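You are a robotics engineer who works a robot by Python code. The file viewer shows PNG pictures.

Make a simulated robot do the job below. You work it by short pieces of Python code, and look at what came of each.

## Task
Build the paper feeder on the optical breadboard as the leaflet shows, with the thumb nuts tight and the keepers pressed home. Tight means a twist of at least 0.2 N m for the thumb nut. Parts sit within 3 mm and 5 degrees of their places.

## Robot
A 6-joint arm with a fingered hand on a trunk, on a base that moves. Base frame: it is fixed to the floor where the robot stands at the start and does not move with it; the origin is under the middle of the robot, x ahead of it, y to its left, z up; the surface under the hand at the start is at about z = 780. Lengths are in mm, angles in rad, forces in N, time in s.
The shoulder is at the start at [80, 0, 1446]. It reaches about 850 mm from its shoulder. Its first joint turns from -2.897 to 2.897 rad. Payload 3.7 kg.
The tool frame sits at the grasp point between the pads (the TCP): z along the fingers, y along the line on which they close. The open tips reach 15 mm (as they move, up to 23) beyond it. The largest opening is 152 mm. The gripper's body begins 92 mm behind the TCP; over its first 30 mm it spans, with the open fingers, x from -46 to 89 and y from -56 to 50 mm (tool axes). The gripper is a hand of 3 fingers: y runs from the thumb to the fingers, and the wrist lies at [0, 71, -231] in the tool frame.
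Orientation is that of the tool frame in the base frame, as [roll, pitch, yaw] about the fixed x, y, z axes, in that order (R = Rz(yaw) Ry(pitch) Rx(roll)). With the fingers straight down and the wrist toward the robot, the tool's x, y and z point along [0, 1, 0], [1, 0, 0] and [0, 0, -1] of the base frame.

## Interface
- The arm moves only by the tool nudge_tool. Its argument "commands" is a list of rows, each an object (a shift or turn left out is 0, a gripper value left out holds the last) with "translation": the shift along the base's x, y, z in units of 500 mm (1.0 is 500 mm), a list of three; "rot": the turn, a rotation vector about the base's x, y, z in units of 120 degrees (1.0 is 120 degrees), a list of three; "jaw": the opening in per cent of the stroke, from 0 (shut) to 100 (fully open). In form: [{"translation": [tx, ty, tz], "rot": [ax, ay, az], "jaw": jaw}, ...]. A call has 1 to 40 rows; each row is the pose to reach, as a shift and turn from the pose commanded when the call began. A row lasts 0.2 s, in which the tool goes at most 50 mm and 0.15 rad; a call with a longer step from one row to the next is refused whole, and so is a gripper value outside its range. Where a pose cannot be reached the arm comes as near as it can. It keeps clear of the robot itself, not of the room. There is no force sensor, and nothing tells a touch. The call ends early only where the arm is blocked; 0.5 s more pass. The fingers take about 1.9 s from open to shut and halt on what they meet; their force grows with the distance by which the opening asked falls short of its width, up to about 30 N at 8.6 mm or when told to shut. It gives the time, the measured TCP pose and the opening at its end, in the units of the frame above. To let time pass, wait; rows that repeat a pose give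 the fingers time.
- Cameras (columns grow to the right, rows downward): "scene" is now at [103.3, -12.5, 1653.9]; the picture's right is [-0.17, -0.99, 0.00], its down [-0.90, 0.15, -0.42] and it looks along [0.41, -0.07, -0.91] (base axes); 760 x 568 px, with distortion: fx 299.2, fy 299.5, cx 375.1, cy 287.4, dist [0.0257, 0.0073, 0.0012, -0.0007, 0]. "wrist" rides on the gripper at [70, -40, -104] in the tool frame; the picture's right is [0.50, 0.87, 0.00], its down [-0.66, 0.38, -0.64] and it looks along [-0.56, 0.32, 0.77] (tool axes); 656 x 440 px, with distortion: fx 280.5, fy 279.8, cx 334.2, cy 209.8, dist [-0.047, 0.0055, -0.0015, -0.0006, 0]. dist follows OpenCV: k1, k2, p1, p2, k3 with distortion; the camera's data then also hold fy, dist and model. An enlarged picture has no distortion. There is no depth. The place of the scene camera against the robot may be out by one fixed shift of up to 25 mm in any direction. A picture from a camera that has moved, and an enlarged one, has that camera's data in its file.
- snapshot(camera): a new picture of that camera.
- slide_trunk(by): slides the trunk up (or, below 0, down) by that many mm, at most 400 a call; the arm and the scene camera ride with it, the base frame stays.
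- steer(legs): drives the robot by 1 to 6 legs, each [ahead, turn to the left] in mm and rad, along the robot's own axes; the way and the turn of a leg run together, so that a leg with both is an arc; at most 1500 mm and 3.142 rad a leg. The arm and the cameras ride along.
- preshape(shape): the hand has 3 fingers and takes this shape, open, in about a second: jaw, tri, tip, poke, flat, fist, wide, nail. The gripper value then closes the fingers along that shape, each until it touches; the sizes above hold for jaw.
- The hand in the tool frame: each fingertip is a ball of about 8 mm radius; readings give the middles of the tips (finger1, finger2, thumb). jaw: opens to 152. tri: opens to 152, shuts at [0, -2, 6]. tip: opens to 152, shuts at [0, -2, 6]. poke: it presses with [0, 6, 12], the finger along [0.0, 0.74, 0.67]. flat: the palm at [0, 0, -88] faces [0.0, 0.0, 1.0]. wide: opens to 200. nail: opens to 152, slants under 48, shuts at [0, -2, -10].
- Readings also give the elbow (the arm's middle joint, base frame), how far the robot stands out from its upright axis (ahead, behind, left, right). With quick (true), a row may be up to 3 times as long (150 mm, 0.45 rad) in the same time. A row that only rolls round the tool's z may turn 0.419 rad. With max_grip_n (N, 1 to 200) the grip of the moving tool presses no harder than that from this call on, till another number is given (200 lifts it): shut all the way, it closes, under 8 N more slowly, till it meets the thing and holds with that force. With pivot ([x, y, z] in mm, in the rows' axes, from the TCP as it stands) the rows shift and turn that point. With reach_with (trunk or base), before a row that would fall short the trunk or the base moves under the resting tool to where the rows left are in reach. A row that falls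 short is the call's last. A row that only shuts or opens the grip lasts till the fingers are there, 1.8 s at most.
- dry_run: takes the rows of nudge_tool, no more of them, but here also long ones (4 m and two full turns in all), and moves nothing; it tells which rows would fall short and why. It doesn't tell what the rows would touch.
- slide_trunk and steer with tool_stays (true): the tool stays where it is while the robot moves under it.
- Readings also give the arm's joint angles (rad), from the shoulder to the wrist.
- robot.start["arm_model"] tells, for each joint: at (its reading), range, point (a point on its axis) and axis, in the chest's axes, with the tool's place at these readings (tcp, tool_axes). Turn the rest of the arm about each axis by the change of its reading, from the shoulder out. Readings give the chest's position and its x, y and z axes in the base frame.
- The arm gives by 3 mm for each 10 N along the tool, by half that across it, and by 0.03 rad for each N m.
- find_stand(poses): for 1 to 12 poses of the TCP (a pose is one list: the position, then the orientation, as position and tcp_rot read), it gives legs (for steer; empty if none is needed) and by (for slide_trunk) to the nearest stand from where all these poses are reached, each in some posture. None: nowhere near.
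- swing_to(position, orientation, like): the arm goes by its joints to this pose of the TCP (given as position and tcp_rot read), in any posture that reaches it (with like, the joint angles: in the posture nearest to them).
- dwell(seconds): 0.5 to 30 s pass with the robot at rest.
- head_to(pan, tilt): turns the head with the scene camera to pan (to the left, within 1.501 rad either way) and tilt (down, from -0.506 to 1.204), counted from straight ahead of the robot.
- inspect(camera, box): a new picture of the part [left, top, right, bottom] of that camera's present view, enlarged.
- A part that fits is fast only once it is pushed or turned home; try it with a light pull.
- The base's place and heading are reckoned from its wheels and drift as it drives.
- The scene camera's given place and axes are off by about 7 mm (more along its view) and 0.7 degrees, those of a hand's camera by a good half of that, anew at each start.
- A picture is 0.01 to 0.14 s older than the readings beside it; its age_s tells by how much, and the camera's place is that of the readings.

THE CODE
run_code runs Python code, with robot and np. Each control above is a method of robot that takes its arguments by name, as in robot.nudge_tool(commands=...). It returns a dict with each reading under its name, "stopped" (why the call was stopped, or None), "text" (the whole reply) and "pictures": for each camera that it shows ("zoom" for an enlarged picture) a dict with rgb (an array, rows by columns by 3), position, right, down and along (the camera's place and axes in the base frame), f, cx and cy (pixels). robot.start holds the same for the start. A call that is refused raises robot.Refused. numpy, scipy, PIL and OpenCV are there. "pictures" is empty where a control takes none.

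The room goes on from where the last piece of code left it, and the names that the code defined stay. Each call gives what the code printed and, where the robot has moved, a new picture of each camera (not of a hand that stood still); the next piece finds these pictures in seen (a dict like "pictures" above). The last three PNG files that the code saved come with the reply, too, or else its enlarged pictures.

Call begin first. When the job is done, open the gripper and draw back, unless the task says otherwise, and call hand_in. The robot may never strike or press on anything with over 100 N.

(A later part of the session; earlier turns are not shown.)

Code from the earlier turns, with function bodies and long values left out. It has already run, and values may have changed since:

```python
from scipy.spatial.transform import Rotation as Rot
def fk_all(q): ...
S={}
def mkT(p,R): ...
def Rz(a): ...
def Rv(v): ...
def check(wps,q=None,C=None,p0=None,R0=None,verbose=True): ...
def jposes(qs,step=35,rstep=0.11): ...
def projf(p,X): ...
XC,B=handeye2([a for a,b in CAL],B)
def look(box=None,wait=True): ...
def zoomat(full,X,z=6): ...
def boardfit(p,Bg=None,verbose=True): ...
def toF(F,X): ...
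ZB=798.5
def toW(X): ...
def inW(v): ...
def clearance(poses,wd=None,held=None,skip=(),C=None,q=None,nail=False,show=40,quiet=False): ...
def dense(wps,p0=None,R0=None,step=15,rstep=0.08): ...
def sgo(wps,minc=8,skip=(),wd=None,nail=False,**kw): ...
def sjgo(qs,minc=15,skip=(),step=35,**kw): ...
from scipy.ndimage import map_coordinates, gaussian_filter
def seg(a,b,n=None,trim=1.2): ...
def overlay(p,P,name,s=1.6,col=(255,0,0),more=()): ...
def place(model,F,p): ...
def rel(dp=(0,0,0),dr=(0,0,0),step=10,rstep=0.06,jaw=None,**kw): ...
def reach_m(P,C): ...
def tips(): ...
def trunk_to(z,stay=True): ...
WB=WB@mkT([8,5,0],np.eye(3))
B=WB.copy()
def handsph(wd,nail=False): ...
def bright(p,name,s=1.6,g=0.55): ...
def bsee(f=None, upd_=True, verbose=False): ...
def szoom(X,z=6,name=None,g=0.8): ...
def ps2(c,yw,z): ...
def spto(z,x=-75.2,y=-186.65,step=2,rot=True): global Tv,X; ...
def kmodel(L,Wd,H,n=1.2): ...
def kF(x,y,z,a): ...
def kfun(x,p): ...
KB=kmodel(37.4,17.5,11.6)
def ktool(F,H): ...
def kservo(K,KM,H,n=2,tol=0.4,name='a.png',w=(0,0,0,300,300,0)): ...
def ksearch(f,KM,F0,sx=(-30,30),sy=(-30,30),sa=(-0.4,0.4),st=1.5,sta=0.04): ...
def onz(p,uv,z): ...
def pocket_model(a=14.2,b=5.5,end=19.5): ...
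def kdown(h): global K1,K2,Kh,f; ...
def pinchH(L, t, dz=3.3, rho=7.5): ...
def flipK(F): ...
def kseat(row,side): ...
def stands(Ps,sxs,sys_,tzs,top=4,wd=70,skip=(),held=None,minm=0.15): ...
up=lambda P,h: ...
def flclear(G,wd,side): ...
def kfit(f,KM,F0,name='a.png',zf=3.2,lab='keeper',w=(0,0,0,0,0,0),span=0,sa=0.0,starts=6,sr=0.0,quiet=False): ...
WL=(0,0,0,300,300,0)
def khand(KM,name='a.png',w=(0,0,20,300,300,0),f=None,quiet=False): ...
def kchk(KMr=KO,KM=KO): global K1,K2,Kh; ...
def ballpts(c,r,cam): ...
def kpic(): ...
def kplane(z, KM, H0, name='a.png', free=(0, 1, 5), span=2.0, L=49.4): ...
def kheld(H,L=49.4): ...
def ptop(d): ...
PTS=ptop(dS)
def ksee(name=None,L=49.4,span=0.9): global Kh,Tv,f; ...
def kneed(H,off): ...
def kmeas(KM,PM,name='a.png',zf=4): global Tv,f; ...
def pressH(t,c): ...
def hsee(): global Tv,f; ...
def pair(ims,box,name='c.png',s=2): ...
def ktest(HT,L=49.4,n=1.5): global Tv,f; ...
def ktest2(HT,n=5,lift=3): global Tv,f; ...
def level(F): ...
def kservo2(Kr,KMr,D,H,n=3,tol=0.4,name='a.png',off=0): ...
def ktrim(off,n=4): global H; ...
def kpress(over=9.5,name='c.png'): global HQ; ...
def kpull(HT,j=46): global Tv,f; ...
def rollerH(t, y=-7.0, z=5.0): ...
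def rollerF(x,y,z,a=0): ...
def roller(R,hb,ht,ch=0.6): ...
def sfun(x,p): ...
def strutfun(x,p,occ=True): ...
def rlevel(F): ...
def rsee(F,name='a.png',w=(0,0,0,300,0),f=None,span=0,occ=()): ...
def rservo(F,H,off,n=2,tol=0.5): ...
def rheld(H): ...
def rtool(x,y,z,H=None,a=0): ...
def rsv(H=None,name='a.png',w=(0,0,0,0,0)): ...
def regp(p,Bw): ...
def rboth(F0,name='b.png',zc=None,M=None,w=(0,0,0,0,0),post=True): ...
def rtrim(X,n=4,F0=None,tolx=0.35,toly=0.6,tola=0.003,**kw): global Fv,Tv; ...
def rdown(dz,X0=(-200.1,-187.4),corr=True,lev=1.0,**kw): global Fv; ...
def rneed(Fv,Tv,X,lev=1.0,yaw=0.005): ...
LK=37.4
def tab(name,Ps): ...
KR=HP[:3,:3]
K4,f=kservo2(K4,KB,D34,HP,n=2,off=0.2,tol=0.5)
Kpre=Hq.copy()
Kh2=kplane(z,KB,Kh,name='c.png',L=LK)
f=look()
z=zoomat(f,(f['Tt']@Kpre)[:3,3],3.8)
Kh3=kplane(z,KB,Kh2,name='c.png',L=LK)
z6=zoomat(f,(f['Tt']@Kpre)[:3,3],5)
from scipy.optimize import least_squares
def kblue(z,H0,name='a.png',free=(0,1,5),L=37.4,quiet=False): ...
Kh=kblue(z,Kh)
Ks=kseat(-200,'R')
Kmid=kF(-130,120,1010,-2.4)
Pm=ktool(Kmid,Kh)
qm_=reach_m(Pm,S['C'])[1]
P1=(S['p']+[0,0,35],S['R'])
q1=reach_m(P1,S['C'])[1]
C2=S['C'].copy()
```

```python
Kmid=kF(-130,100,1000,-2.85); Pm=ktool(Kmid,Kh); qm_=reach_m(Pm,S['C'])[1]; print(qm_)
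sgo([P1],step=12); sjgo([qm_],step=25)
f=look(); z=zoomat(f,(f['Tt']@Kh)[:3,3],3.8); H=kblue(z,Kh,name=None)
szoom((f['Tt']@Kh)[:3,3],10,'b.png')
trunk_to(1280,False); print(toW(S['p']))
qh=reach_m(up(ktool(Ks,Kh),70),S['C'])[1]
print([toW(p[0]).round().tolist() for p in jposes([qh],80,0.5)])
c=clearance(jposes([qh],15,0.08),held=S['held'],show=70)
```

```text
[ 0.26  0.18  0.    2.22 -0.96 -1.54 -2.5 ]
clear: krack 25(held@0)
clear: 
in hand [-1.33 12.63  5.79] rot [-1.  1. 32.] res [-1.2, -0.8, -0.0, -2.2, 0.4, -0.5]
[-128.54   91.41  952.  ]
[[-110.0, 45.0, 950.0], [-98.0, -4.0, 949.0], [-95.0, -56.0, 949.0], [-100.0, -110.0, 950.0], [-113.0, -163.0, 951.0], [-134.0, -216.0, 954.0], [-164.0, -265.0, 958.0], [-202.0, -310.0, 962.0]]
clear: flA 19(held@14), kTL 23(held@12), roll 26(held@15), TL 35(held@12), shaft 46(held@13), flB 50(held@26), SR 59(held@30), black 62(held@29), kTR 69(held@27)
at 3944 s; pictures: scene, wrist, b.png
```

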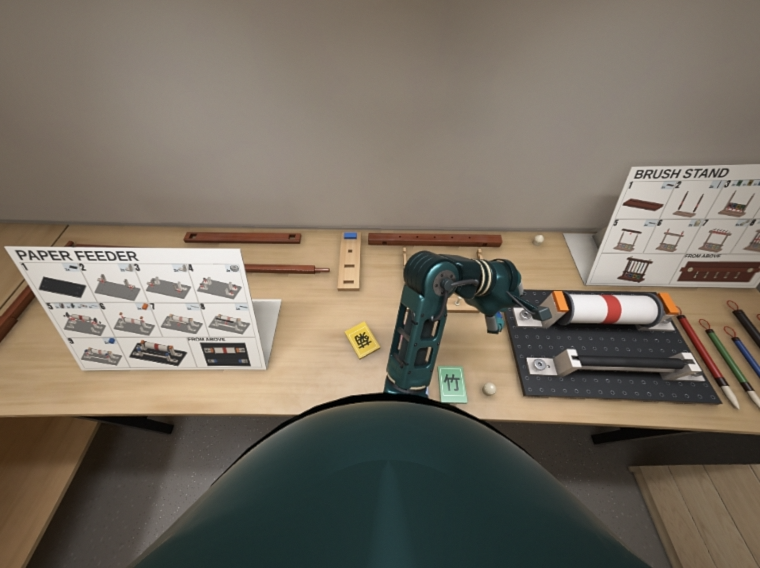

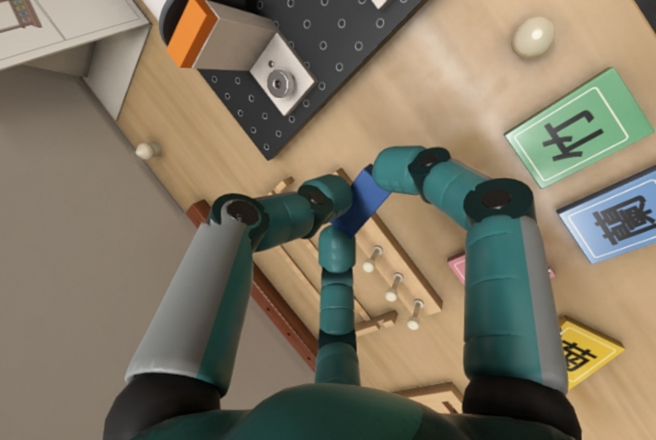

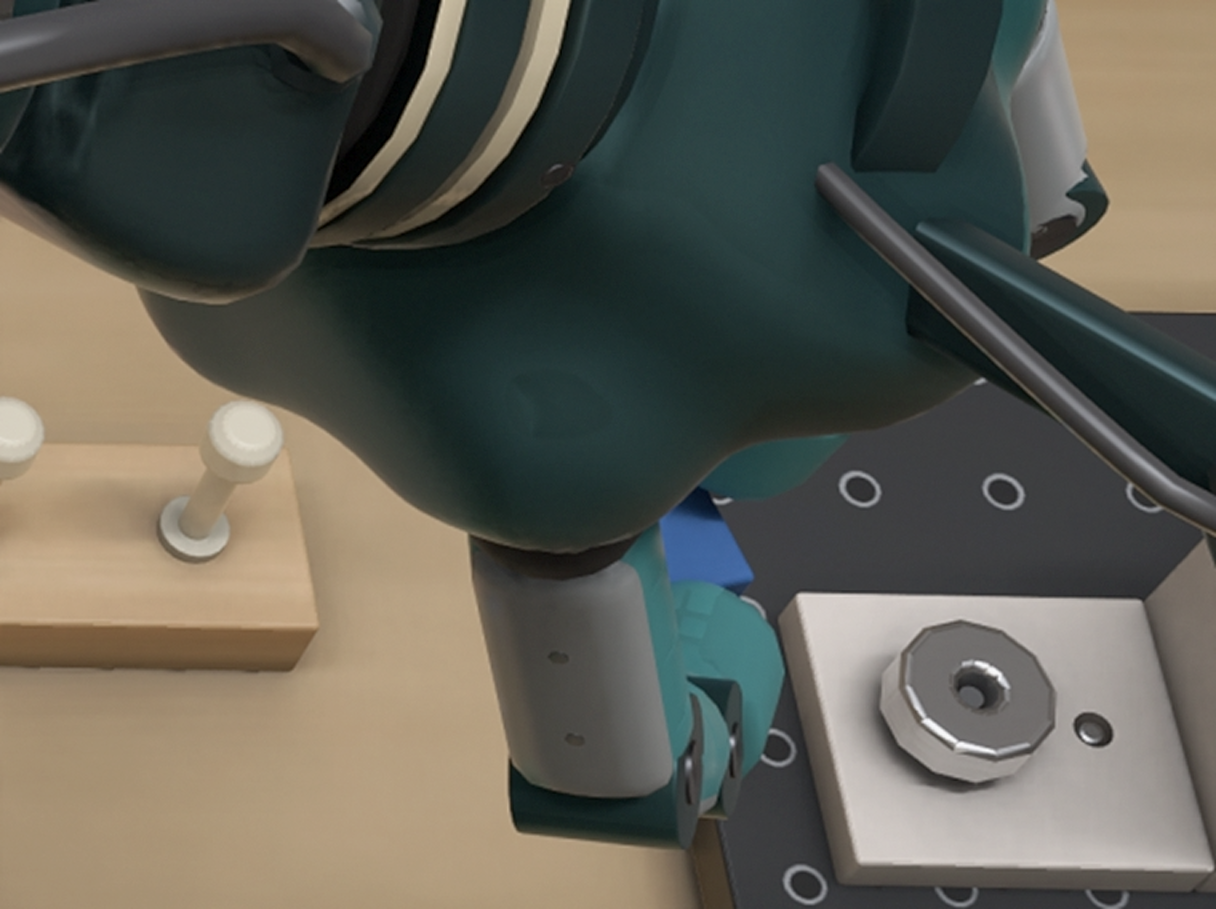

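```python
def kview(x,y,z,a,t): return kF(x,y,z,a)@mkT([0,0,0],Rv(np.array([-t,0,0])))
for t in (0.45,-0.45):
    P=ktool(kview(-200,-150,960,np.pi,t),Kh); print(t,WB[:3,:3].T@P[1][:,2],reach_m(P,S['C']))
Pa=ktool(kF(-190,-20,960,-3.0),Kh)
Pv=ktool(kview(-200,-170,955,np.pi,0.45),Kh)
check([Pa,Pv]); clearance(dense([Pa,Pv]),held=S['held'],show=70)
```

```text
0.45 [-0.02 -0.05 -1.  ] (np.float64(0.3152133478013397), array([ 1.01,  0.77,  0.  ,  1.48, -0.41, -1.59, -2.69]))
-0.45 [-0.02 -0.81 -0.58] (np.float64(0.4066116148754012), array([ 0.78,  0.26,  0.  ,  1.8 , -1.26, -0.9 , -2.12]))
wp [ 411. -441.  971.] q [ 0.65  0.26  2.2  -0.77 -1.46 -2.65] marg 0.34 elbow [ 267. -139.  959.] wrist [ 410. -268. 1139.]
wp [ 384. -592.  961.] q [ 1.03  0.8   1.37 -0.4  -1.53 -2.68] marg 0.30 elbow [ 295. -300. 1068.] wrist [ 398. -511. 1188.]
margin 0.30 jump 0.11
clear: SL 67(held@14), black 70(held@20)
at 3944 s; pictures: none, as the robot has not moved
```

```python
sgo([Pa,Pv],step=25,rstep=0.08)
Tv,f=bsee(verbose=True); z=zoomat(f,(f['Tt']@Kh)[:3,3],3.8); H=kblue(z,Kh,name=None)
def sreg(X,zf=14):
    s1=szoom(inW([-200,-187,ZB+30]),4); Bs=boardfit(s1,verbose=False)
    return regp(szoom((Bs@np.linalg.inv(B)@np.r_[X,1])[:3],zf),Bs)
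Kv=Tv@Kh; s=sreg(Kv[:3,3]); P_,_,v=place(KB,Kv,s); q=dict(s); q['rgb']=(255*(s['rgb']/255.)**0.7).astype(np.uint8); overlay(q,P_[v],'a.png'); bright(s,'b.png',g=0.7)
print(toF(Kv,s['position']))
```

```text
clear: 
board: n 42 rms 0.08 shift [ 0.41 -4.03 -0.82] rot [-1.   -1.11  0.25]
in hand [-1.33 12.72  5.74] rot [-1.  1. 16.] res [-0.1, -3.6, -2.5, None, 2.0, -0.6]
[ 228.32 -681.37  266.44]
at 3948 s; pictures: scene, wrist, a.png, b.png
```

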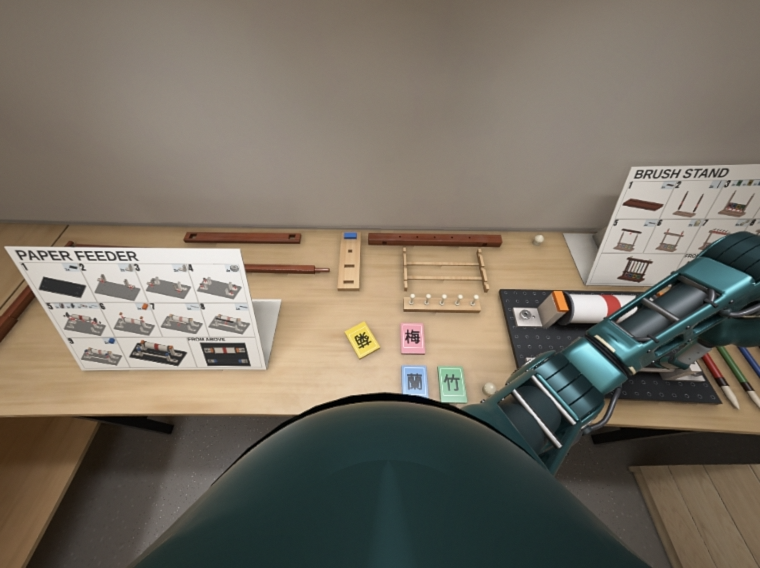

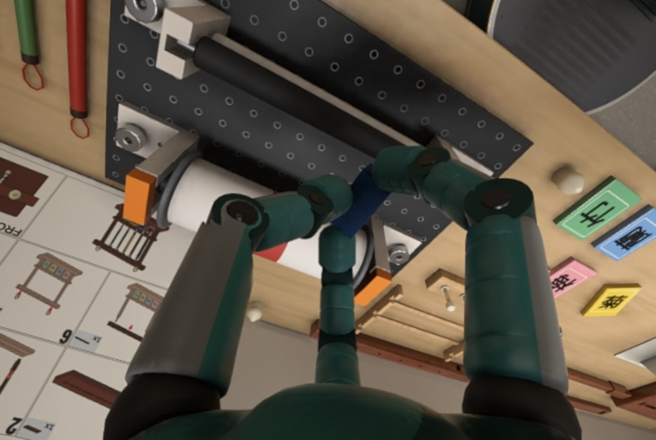

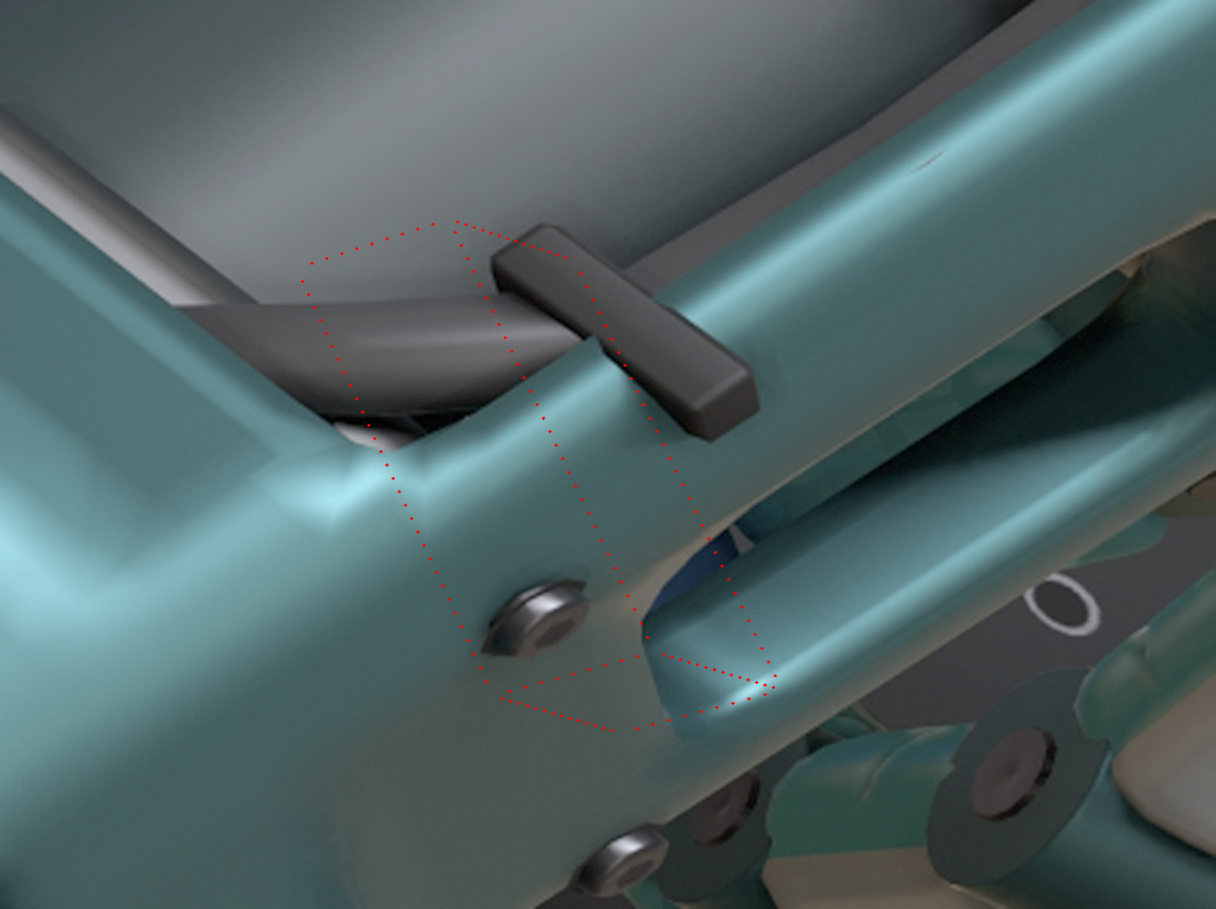

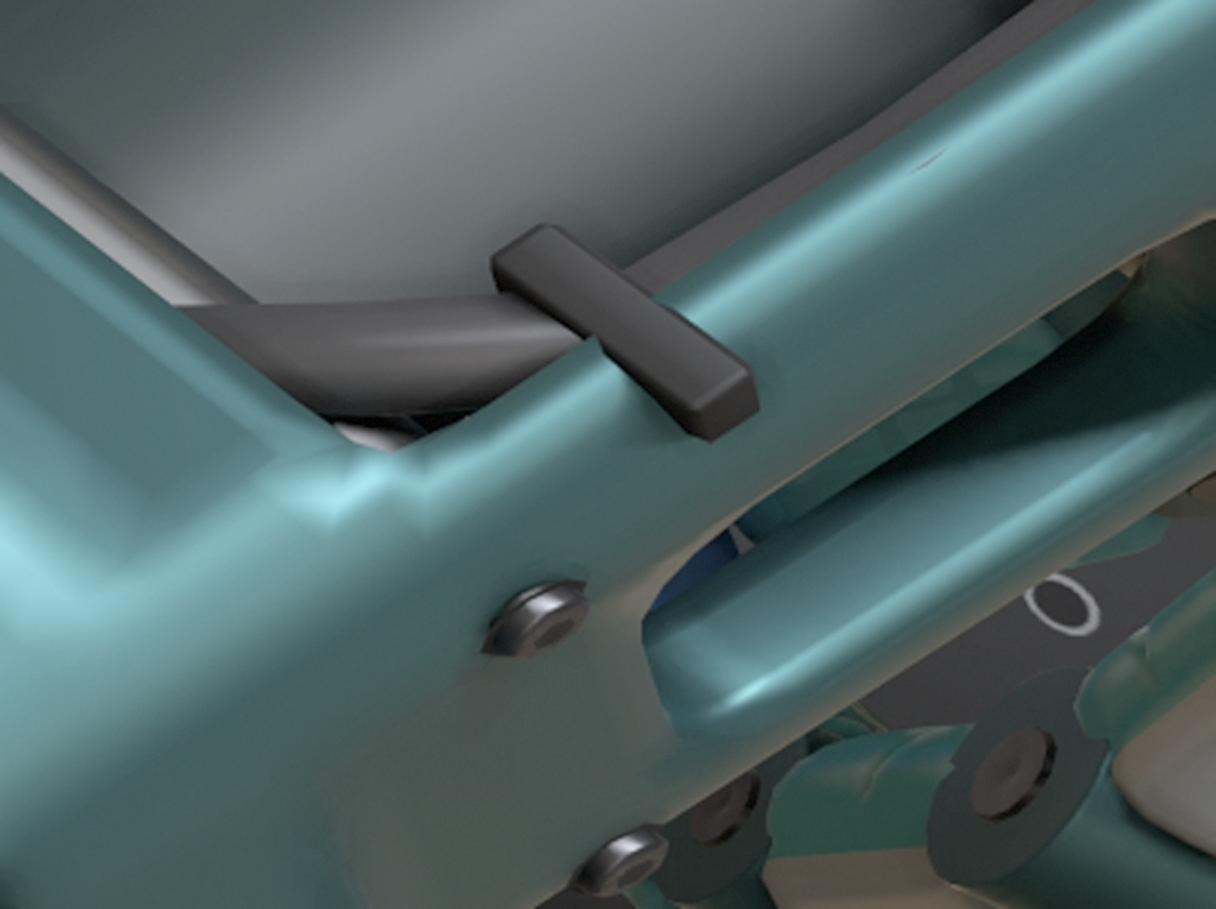

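```python
def sight(P,X,cam,C=None):
    C=S['C'] if C is None else C; m,q=reach_m(P,C)
    if q is None: return -9,-99,None
    _,pts,_=fk_all(q); A=pts@C[:3,:3].T+C[:3,3]; u=np.linspace(0,1,10)[:,None]
    Hs,nm=handsph(45); k=[i for i,n in enumerate(nm) if n in ('palm','wrist','cam')]
    Q=np.vstack([Hs[k,:3]@P[1].T+P[0],A[2]+(A[4]-A[2])*u,A[1]+(A[2]-A[1])*u]); rr=np.r_[Hs[k,3],np.linspace(65,50,10),np.full(10,62)]
    d=cam-X; L=np.linalg.norm(d); d=d/L; t=np.clip((Q-X)@d,0,L); return m,(np.linalg.norm(Q-X-t[:,None]*d,axis=1)-rr).min(),q
cam=np.array(s['position']); out=[]
for a in np.arange(np.pi-1.4,np.pi+0.1,0.2):
    for t in (0.2,0.45,0.7):
        for ry in (-0.6,-0.3,0,0.3,0.6):
            K=kview(-200,-150,970,a,t)@mkT([0,0,0],Rv(np.array([0,ry,0]))); P=ktool(K,Kh); m,v,q=sight(P,K[:3,3],cam)
            c=toF(K,cam); c/=np.linalg.norm(c)
            if m>0.2 and v>20: out.append((round(a,2),t,ry,round(m,2),round(v),c.round(2).tolist(),round(np.abs(q-S['q']).max(),2)))
out.sort(key=lambda o:o[-1]); 
for o in out[:25]: print(o)
```

```text
(np.float64(2.94), 0.2, -0.3, np.float64(0.37), 29, [0.58, -0.71, 0.41], np.float64(0.48))
(np.float64(2.74), 0.2, -0.3, np.float64(0.39), 28, [0.68, -0.61, 0.4], np.float64(0.58))
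(np.float64(2.94), 0.2, -0.6, np.float64(0.29), 49, [0.67, -0.71, 0.23], np.float64(0.61))
(np.float64(2.54), 0.2, -0.3, np.float64(0.3), 20, [0.77, -0.5, 0.4], np.float64(0.64))
(np.float64(2.74), 0.2, -0.6, np.float64(0.4), 32, [0.77, -0.61, 0.18], np.float64(0.68))
at 3948 s; pictures: none, as the robot has not moved
```

```python
K=kview(-200,-150,970,2.94,0.2)@mkT([0,0,0],Rv(np.array([0,-0.6,0]))); P=ktool(K,Kh)
check([P]); sgo([P],step=20,rstep=0.06)
try:
    Tv,f=bsee(verbose=True)
except Exception as e: print(e)
z=zoomat(f,(f['Tt']@Kh)[:3,3],3.8); H=kblue(z,Kh,name=None)
Kv=Tv@Kh; s=sreg(Kv[:3,3]); P_,_,v=place(KB,Kv,s); q=dict(s); q['rgb']=(255*(s['rgb']/255.)**0.6).astype(np.uint8); overlay(q,P_[v],'a.png'); bright(s,'b.png',g=0.6)
print(toF(Kv,s['position']))
```

```text
wp [ 390. -572.  978.] q [ 0.78  0.86  1.07 -1.02 -1.5  -2.71] marg 0.28 elbow [ 360. -271. 1085.] wrist [ 528. -466. 1145.]
margin 0.28 jump 0.05
clear: 
board: n 44 rms 0.10 shift [ 0.6  -3.17 -1.37] rot [ 2.54 -0.8   0.45]
in hand [-1.22 12.62  5.8 ] rot [-1.  1. 29.] res [-0.9, -1.5, -0.1, -0.3, 0.8, -0.8]
[ 499.78 -519.7   162.4 ]
at 3951 s; pictures: scene, wrist, a.png, b.png
```

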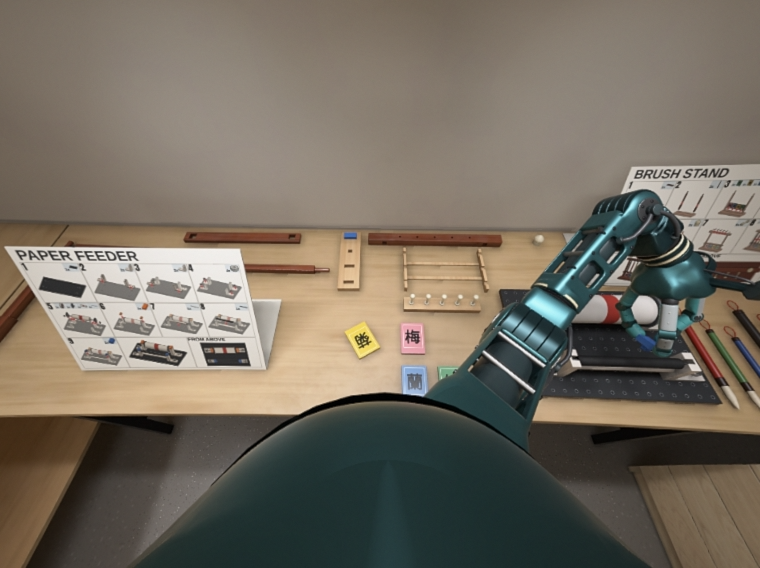

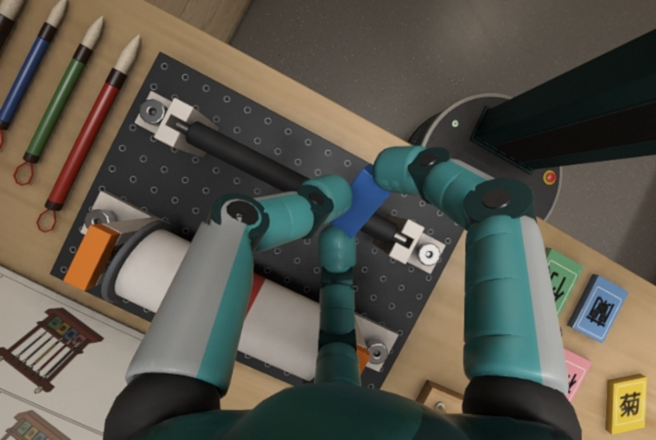

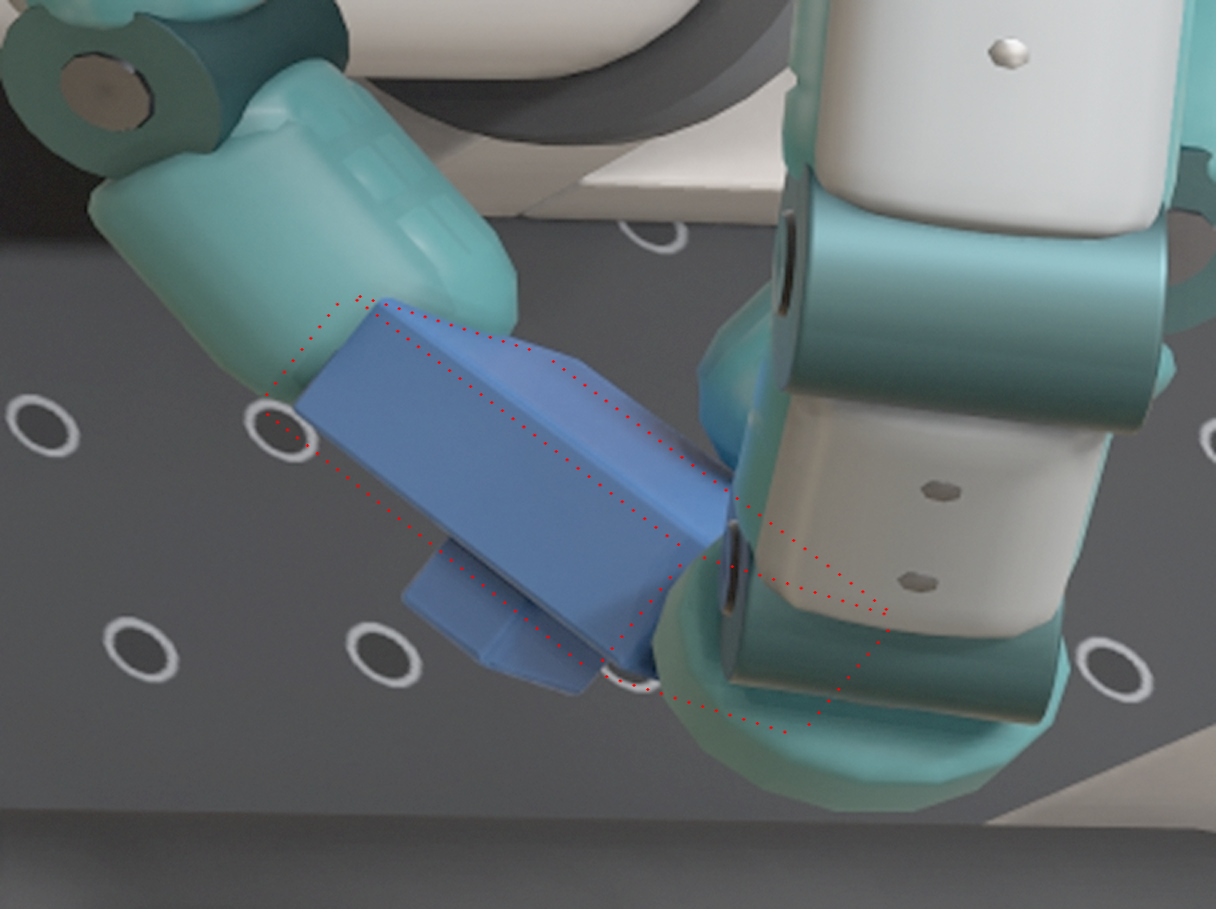

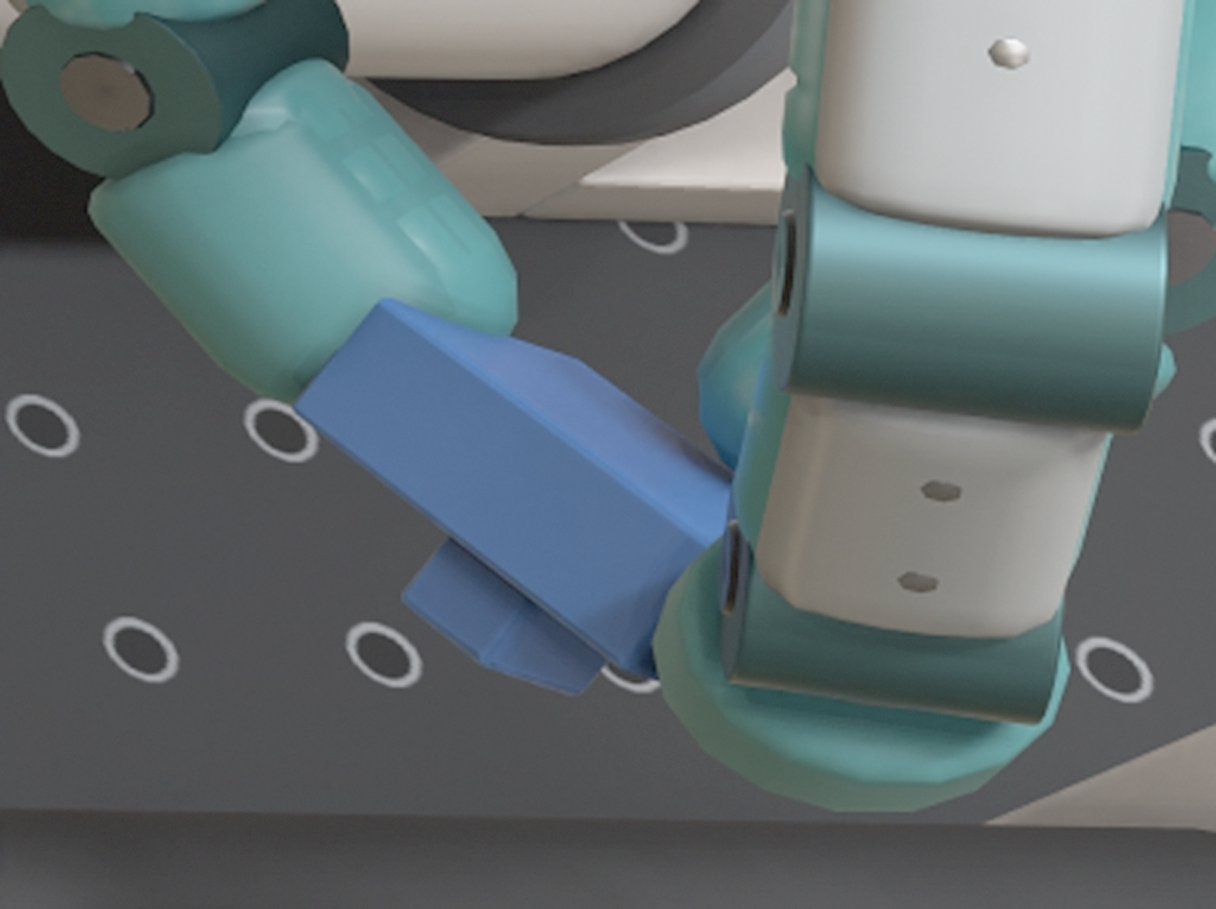

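```python
l,w=18.7,8.75
cap=np.array([[-l,-w,0],[-l,-w,-11.8],[-l,w,0],[l,-w,-11.8],[l,-w,0]]); ucap=np.array([[384,296],[294,404],[579,357],[621,669],[707,547]])/1.6
ut=np.array([[401,599],[483,666],[580,696]])/1.6
d=s['position']-Kv[:3,3]; d/=np.linalg.norm(d)
def r1(x):
    F=Kv@mkT(x[:3],Rv(x[3:6])); return np.r_[(projf(s,cap@F[:3,:3].T+F[:3,3])-ucap).ravel(),(F[:3,3]-Kv[:3,3])@d*5,x[3:6]*60]
r=least_squares(r1,np.zeros(6)); print(r.x.round(3),r.fun.round(1)); Fs=Kv@mkT(r.x[:3],Rv(r.x[3:6]))
def r2(x):
    a,y0,y1,h=x; T=np.array([[-a,y0,-h],[a,y0,-h],[a,y1,-h]]); return (projf(s,T@Fs[:3,:3].T+Fs[:3,3])-ut).ravel()
r=least_squares(r2,[5,-4,4,20]); print('a,y0,y1,h',r.x.round(2),r.fun.round(1))
wr=Tv@XC; print('wrist cam in keeper',toF(Kv,wr[:3,3]),'scene',toF(Kv,s['position']))
```

```text
[ 0.88  1.3   1.2   0.01 -0.01 -0.03] [-2.1 -2.4 -1.6  3.1  2.6 -0.8 -3.3  0.1  4.2  0.1 -0.3  0.6 -0.3 -2. ]
a,y0,y1,h [ 4.75 -4.03  4.14 19.8 ] [ 0.1 -0.1 -0.1 -0.  -0.1  0.2]
wrist cam in keeper [ 73.71  -6.91 125.47] scene [ 499.78 -519.7   162.4 ]
at 3951 s; pictures: none, as the robot has not moved
```

```python
Kh=kblue(z,Kh@mkT([0.75,-0.07,1.3],np.eye(3)),name=None); Kpre=Kh.copy(); S['held']=kheld(Kh,LK)
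Pa=ktool(kF(-200,-200,960,np.pi),Kh); Pb=up(ktool(Ks,Kh),45)
check([Pa,Pb]); sgo([Pa,Pb],step=20,rstep=0.06)
def ksee(name=None,L=37.4,span=0.9):
    global Tv,f,Kh
    Tv,f=bsee(); z=zoomat(f,(f['Tt']@Kpre)[:3,3],3.8)
    H=kblue(z,Kh,name=name,quiet=True)
    d=(np.linalg.inv(Kh)@H)[:3,3]; E=np.linalg.inv(Ks)@Tv@Kh
    print('keeper vs seat',E[:3,3].round(2).tolist(),'rot',(Rot.from_matrix(E[:3,:3]).as_rotvec()*1000).round().tolist(),'in-hand change',d.round(2).tolist()); return Kh
H=ksee(name='a.png')
print(len(PTS[0]),PTS[0].min(0),PTS[0].max(0))
```

```text
in hand [-0.46 12.03  4.64] rot [-1.  1. 20.] res [-0.3, -1.6, -0.1, 1.1, 2.6, -0.0]
wp [ 382. -618.  970.] q [ 0.96  0.58  1.61 -0.66 -1.17 -2.58] marg 0.28 elbow [ 286. -245. 1014.] wrist [ 403. -447. 1138.]
wp [ 371. -719.  936.] q [ 1.07  0.82  1.   -0.72 -0.82 -2.39] marg 0.44 elbow [ 287. -308. 1073.] wrist [ 393. -548. 1104.]
margin 0.28 jump 0.10
clear: SR 35(held@16)
keeper vs seat [0.63, -3.19, 43.28] rot [2.0, 7.0, 1.0] in-hand change [0.06, 0.14, 0.0]
228 [-18.8  -8.7 -50.7] [ 18.8   8.7 -11.9]
at 3955 s; pictures: scene, wrist, a.png
```

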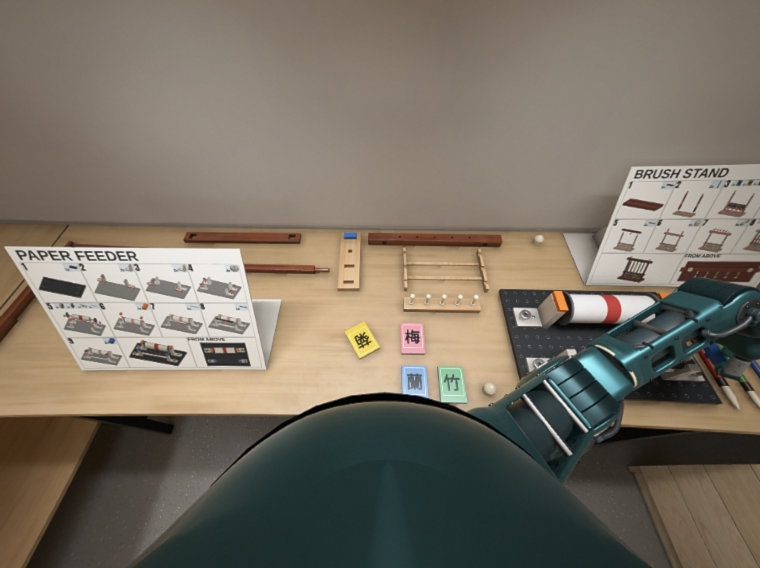

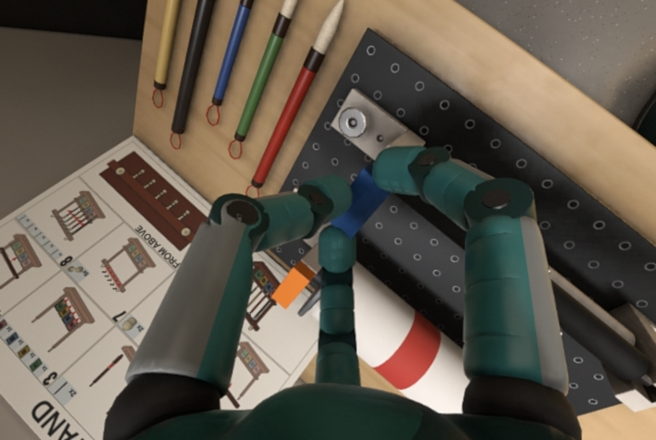

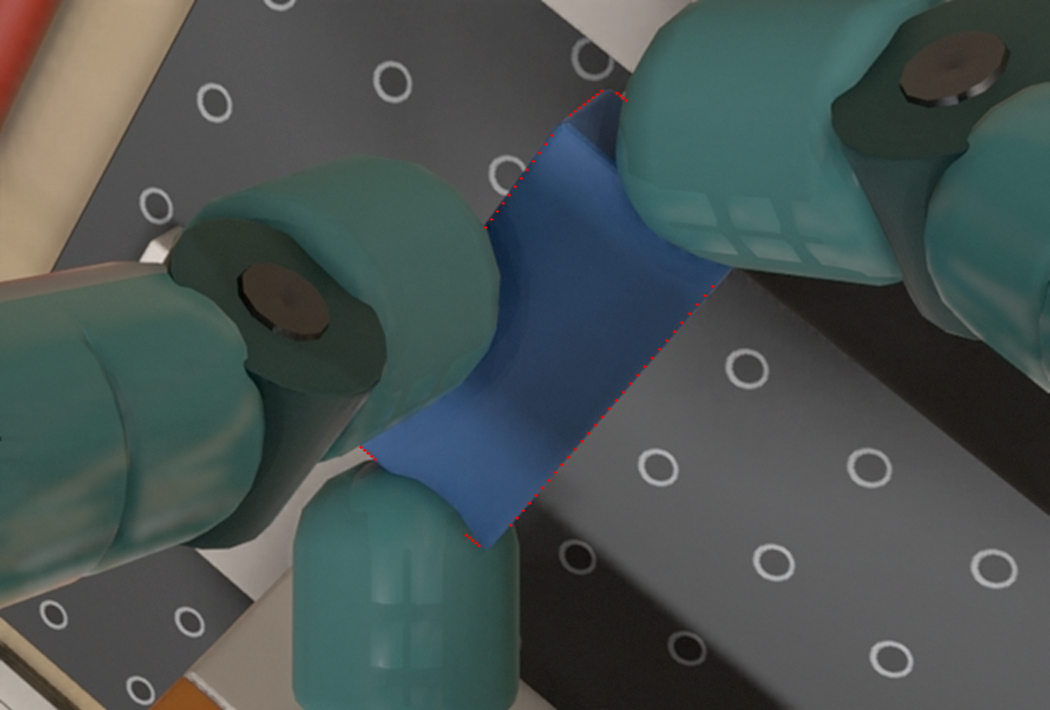

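```python
dp,dr=kneed(Kh,[0,-32,24]); rel(dp,dr,step=8)
H=ksee()
Kb=f['Tt']@np.linalg.inv(Tv)   # board-registered -> kinematic
Fp=kfit(f,PTS,Kb@Ks,name='a.png',w=(0,0,3,300,300,0),span=1.8,lab='post'); E=np.linalg.inv(Kb@Ks)@Fp; print('post vs nominal',E[:3,3].round(2),(Rot.from_matrix(E[:3,:3]).as_rotvec()*1000).round())
```

```text
keeper vs seat [-0.69, -30.61, 25.87] rot [1.0, 0.0, 1.0] in-hand change [0.02, 0.16, 0.0]
post W [-200.3  -305.11  882.65] yaw 3.119 in tool [ 0.11 -2.79 40.22] rot [-9.  2.  4.] fit 120/203
post vs nominal [ 0.46 -0.52  1.81] [ -8.  -0. -24.]
at 3957 s; pictures: scene, wrist, a.png
```

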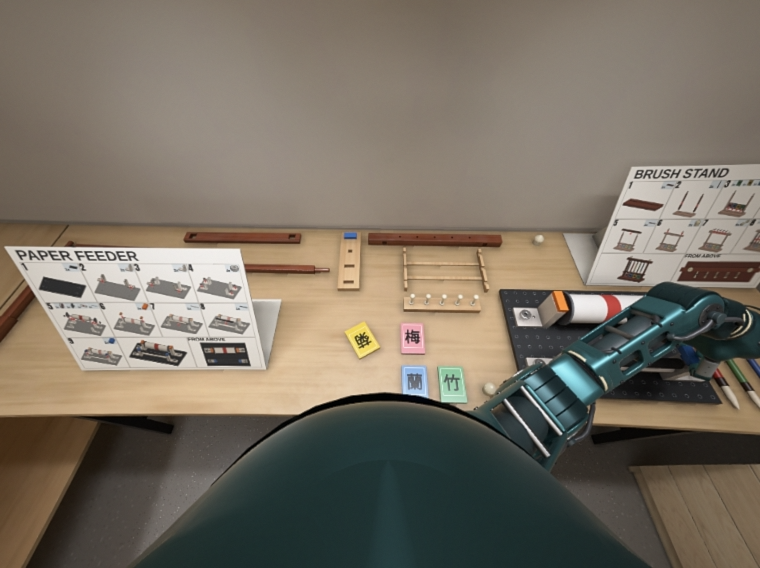

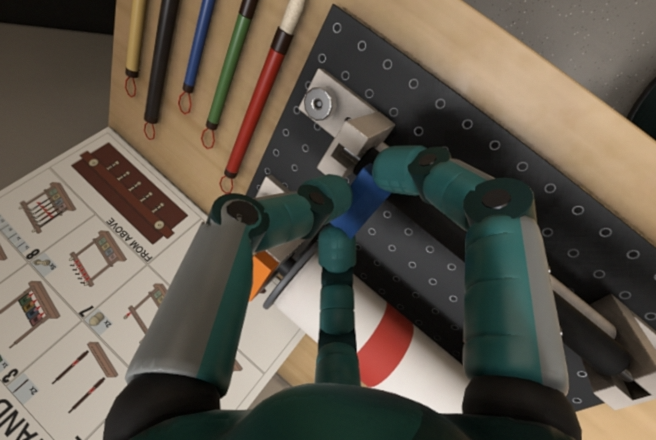

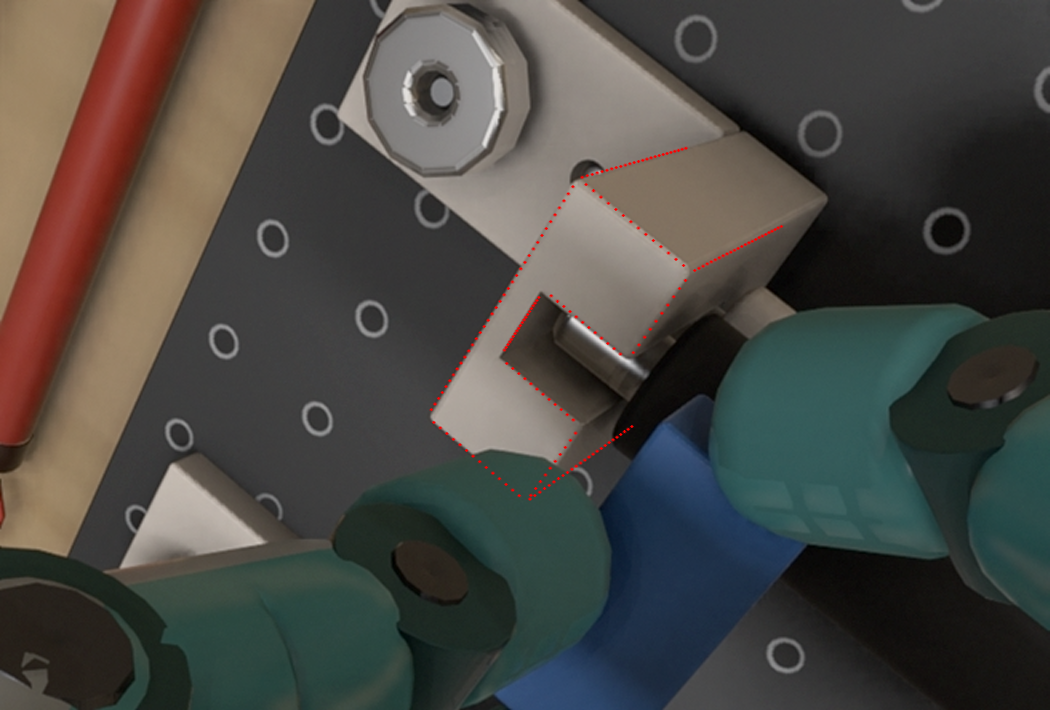

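```python
Fp=kfit(f,PTS,Kb@Ks,name='b.png',w=(0,0,100,900,900,0),span=0,lab='post'); E=np.linalg.inv(Kb@Ks)@Fp; print('post vs nominal',E[:3,3].round(2),(Rot.from_matrix(E[:3,:3]).as_rotvec()*1000).round())
Ks0=Ks.copy(); yw=Rot.from_matrix(E[:3,:3]).as_rotvec()[2]
Ks=Ks0@mkT([E[0,3],E[1,3],0],Rz(0.6*yw))
dp,dr=kneed(Kh,[0,-1.2,20]); rel(dp,dr,step=8); H=ksee()
dp,dr=kneed(Kh,[0,-1.2,11]); rel(dp,dr,step=3); H=ksee()
ktrim([0,-1.2,10]); H=ksee(name='a.png')
```

```text
post W [-199.49 -305.56  880.83] yaw 3.106 in tool [-0.72 -2.3  42.02] rot [-2.  8. 15.] fit 107/203
post vs nominal [-0.35 -0.07  0.  ] [  0.  -0. -36.]
keeper vs seat [-0.0, -1.45, 19.68] rot [1.0, -2.0, 5.0] in-hand change [-0.04, 0.14, 0.0]
keeper vs seat [-0.28, -0.81, 11.38] rot [1.0, -2.0, -4.0] in-hand change [-0.0, 0.14, 0.0]
keeper vs seat [-0.3, -0.6, 10.19] rot [0.0, -2.0, -4.0] in-hand change [-0.01, 0.15, 0.0]
keeper vs seat [-0.18, -1.83, 9.23] rot [0.0, -2.0, -4.0] in-hand change [-0.0, 0.15, -0.0]
keeper vs seat [-0.23, -1.62, 10.15] rot [1.0, -2.0, -4.0] in-hand change [0.0, 0.15, -0.0]
keeper vs seat [-0.24, -1.65, 10.07] rot [0.0, -2.0, -3.0] in-hand change [-0.04, 0.15, -0.0]
at 3963 s; pictures: scene, wrist, b.png, a.png
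```

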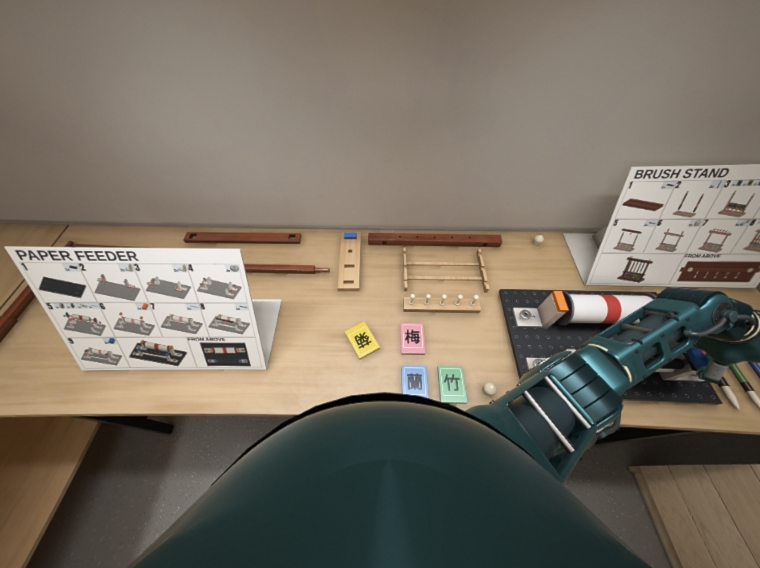

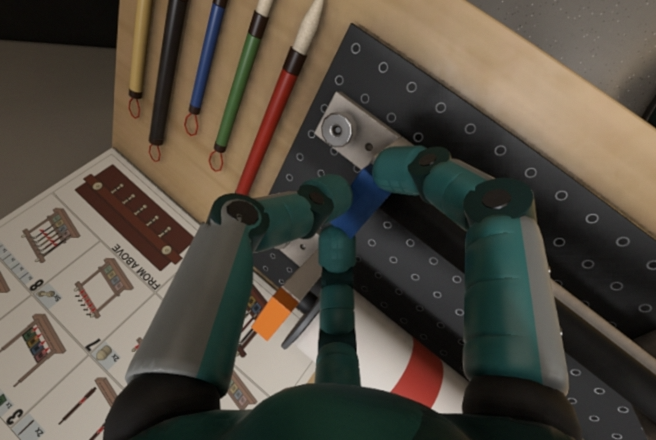

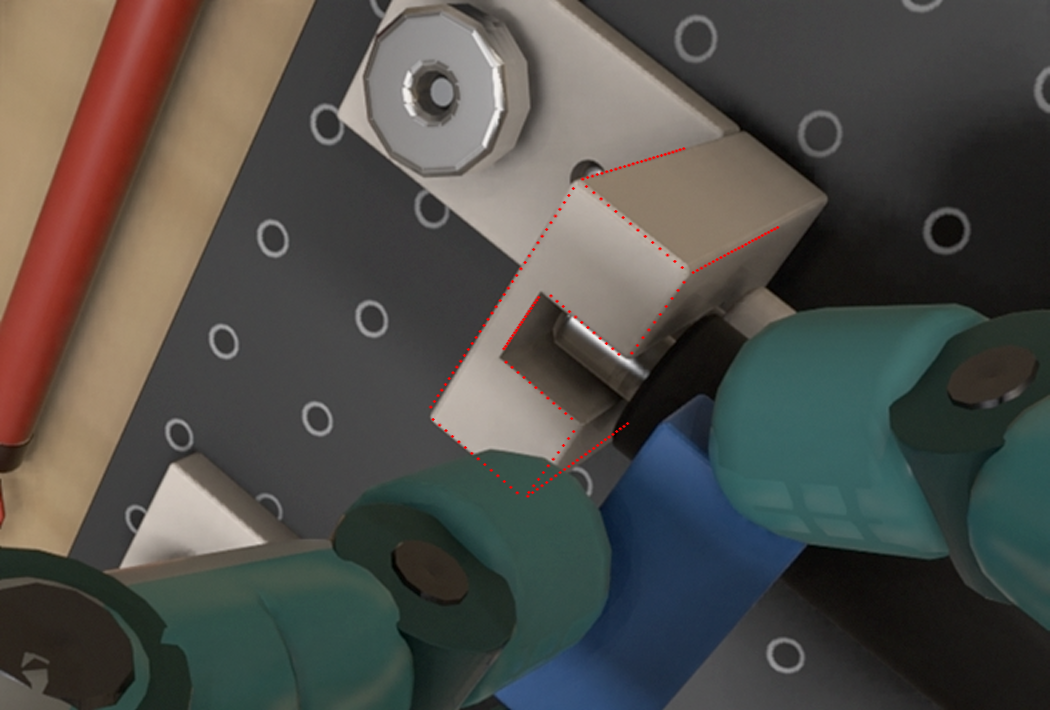

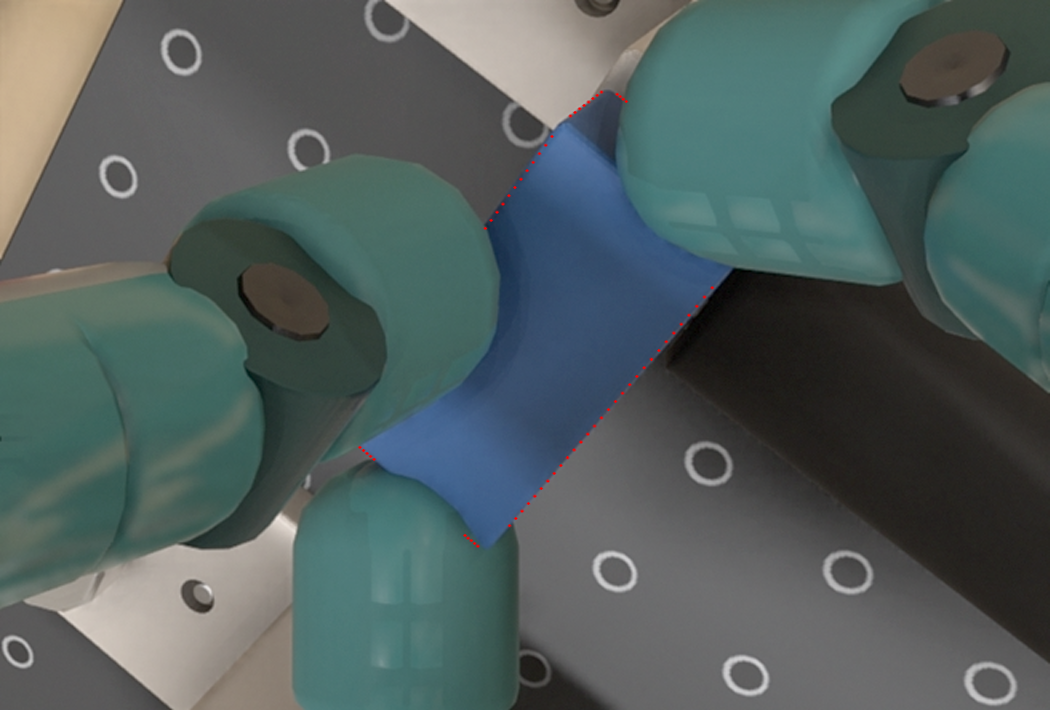

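```python
rel([0,0,-4.5],step=1); H=ksee(name='a.png'); tips()
```

```text
keeper vs seat [0.21, -2.48, 3.41] rot [-1.0, -2.0, -3.0] in-hand change [-0.31, 0.12, 0.0]
23.4 [[23.7, 14.1, 5.5], [-26.3, 14.6, 6.1], [0.4, -4.9, 4.1]]
at 3966 s; pictures: scene, wrist, a.png
```

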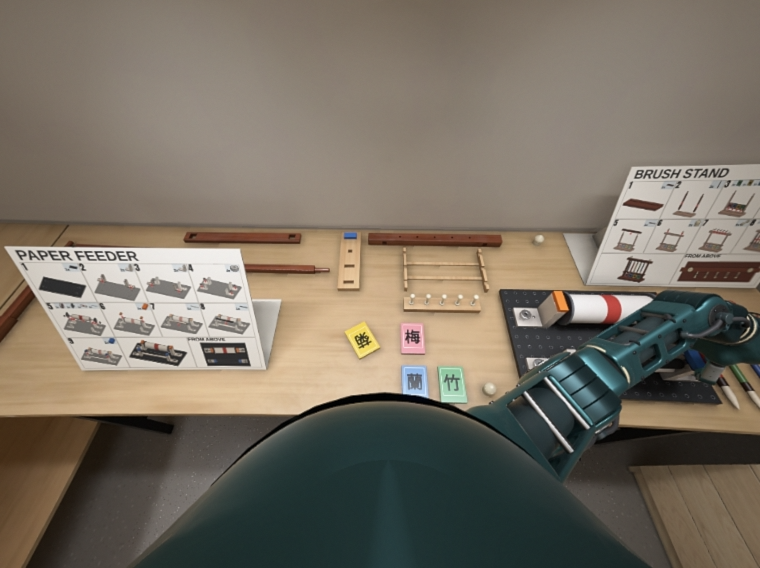

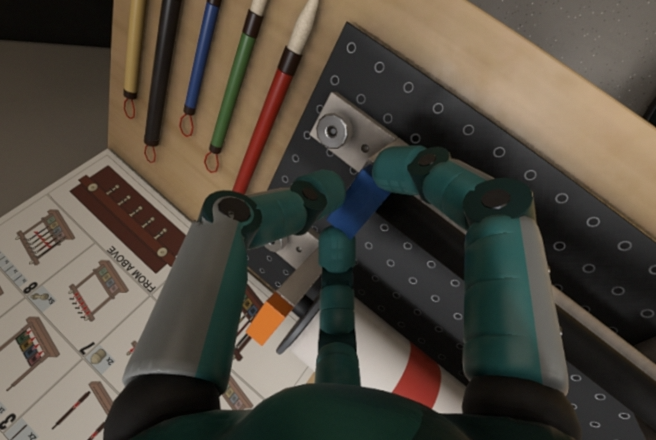

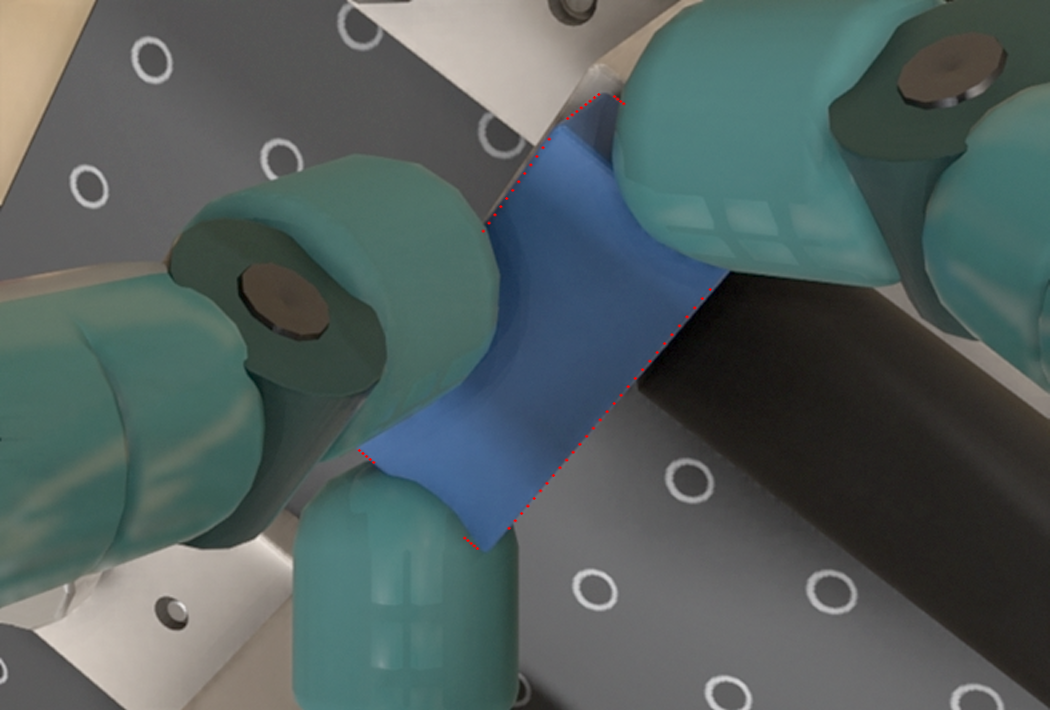

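```python
H=ksee(name='a.png'); tips(); H=ksee(name='b.png'); tips()
```

```text
keeper vs seat [0.38, -2.39, 4.03] rot [0.0, -2.0, -3.0] in-hand change [-0.22, 0.28, -0.0]
21.7 [[24.0, 14.5, 4.6], [-26.3, 14.6, 6.1], [-0.4, -2.1, 2.6]]
keeper vs seat [0.4, -2.4, 4.02] rot [0.0, -1.0, -3.0] in-hand change [-0.22, 0.28, -0.0]
21.7 [[24.0, 14.5, 4.6], [-26.3, 14.6, 6.1], [-0.4, -2.1, 2.6]]
at 3973 s; pictures: scene, wrist, a.png, b.png
```

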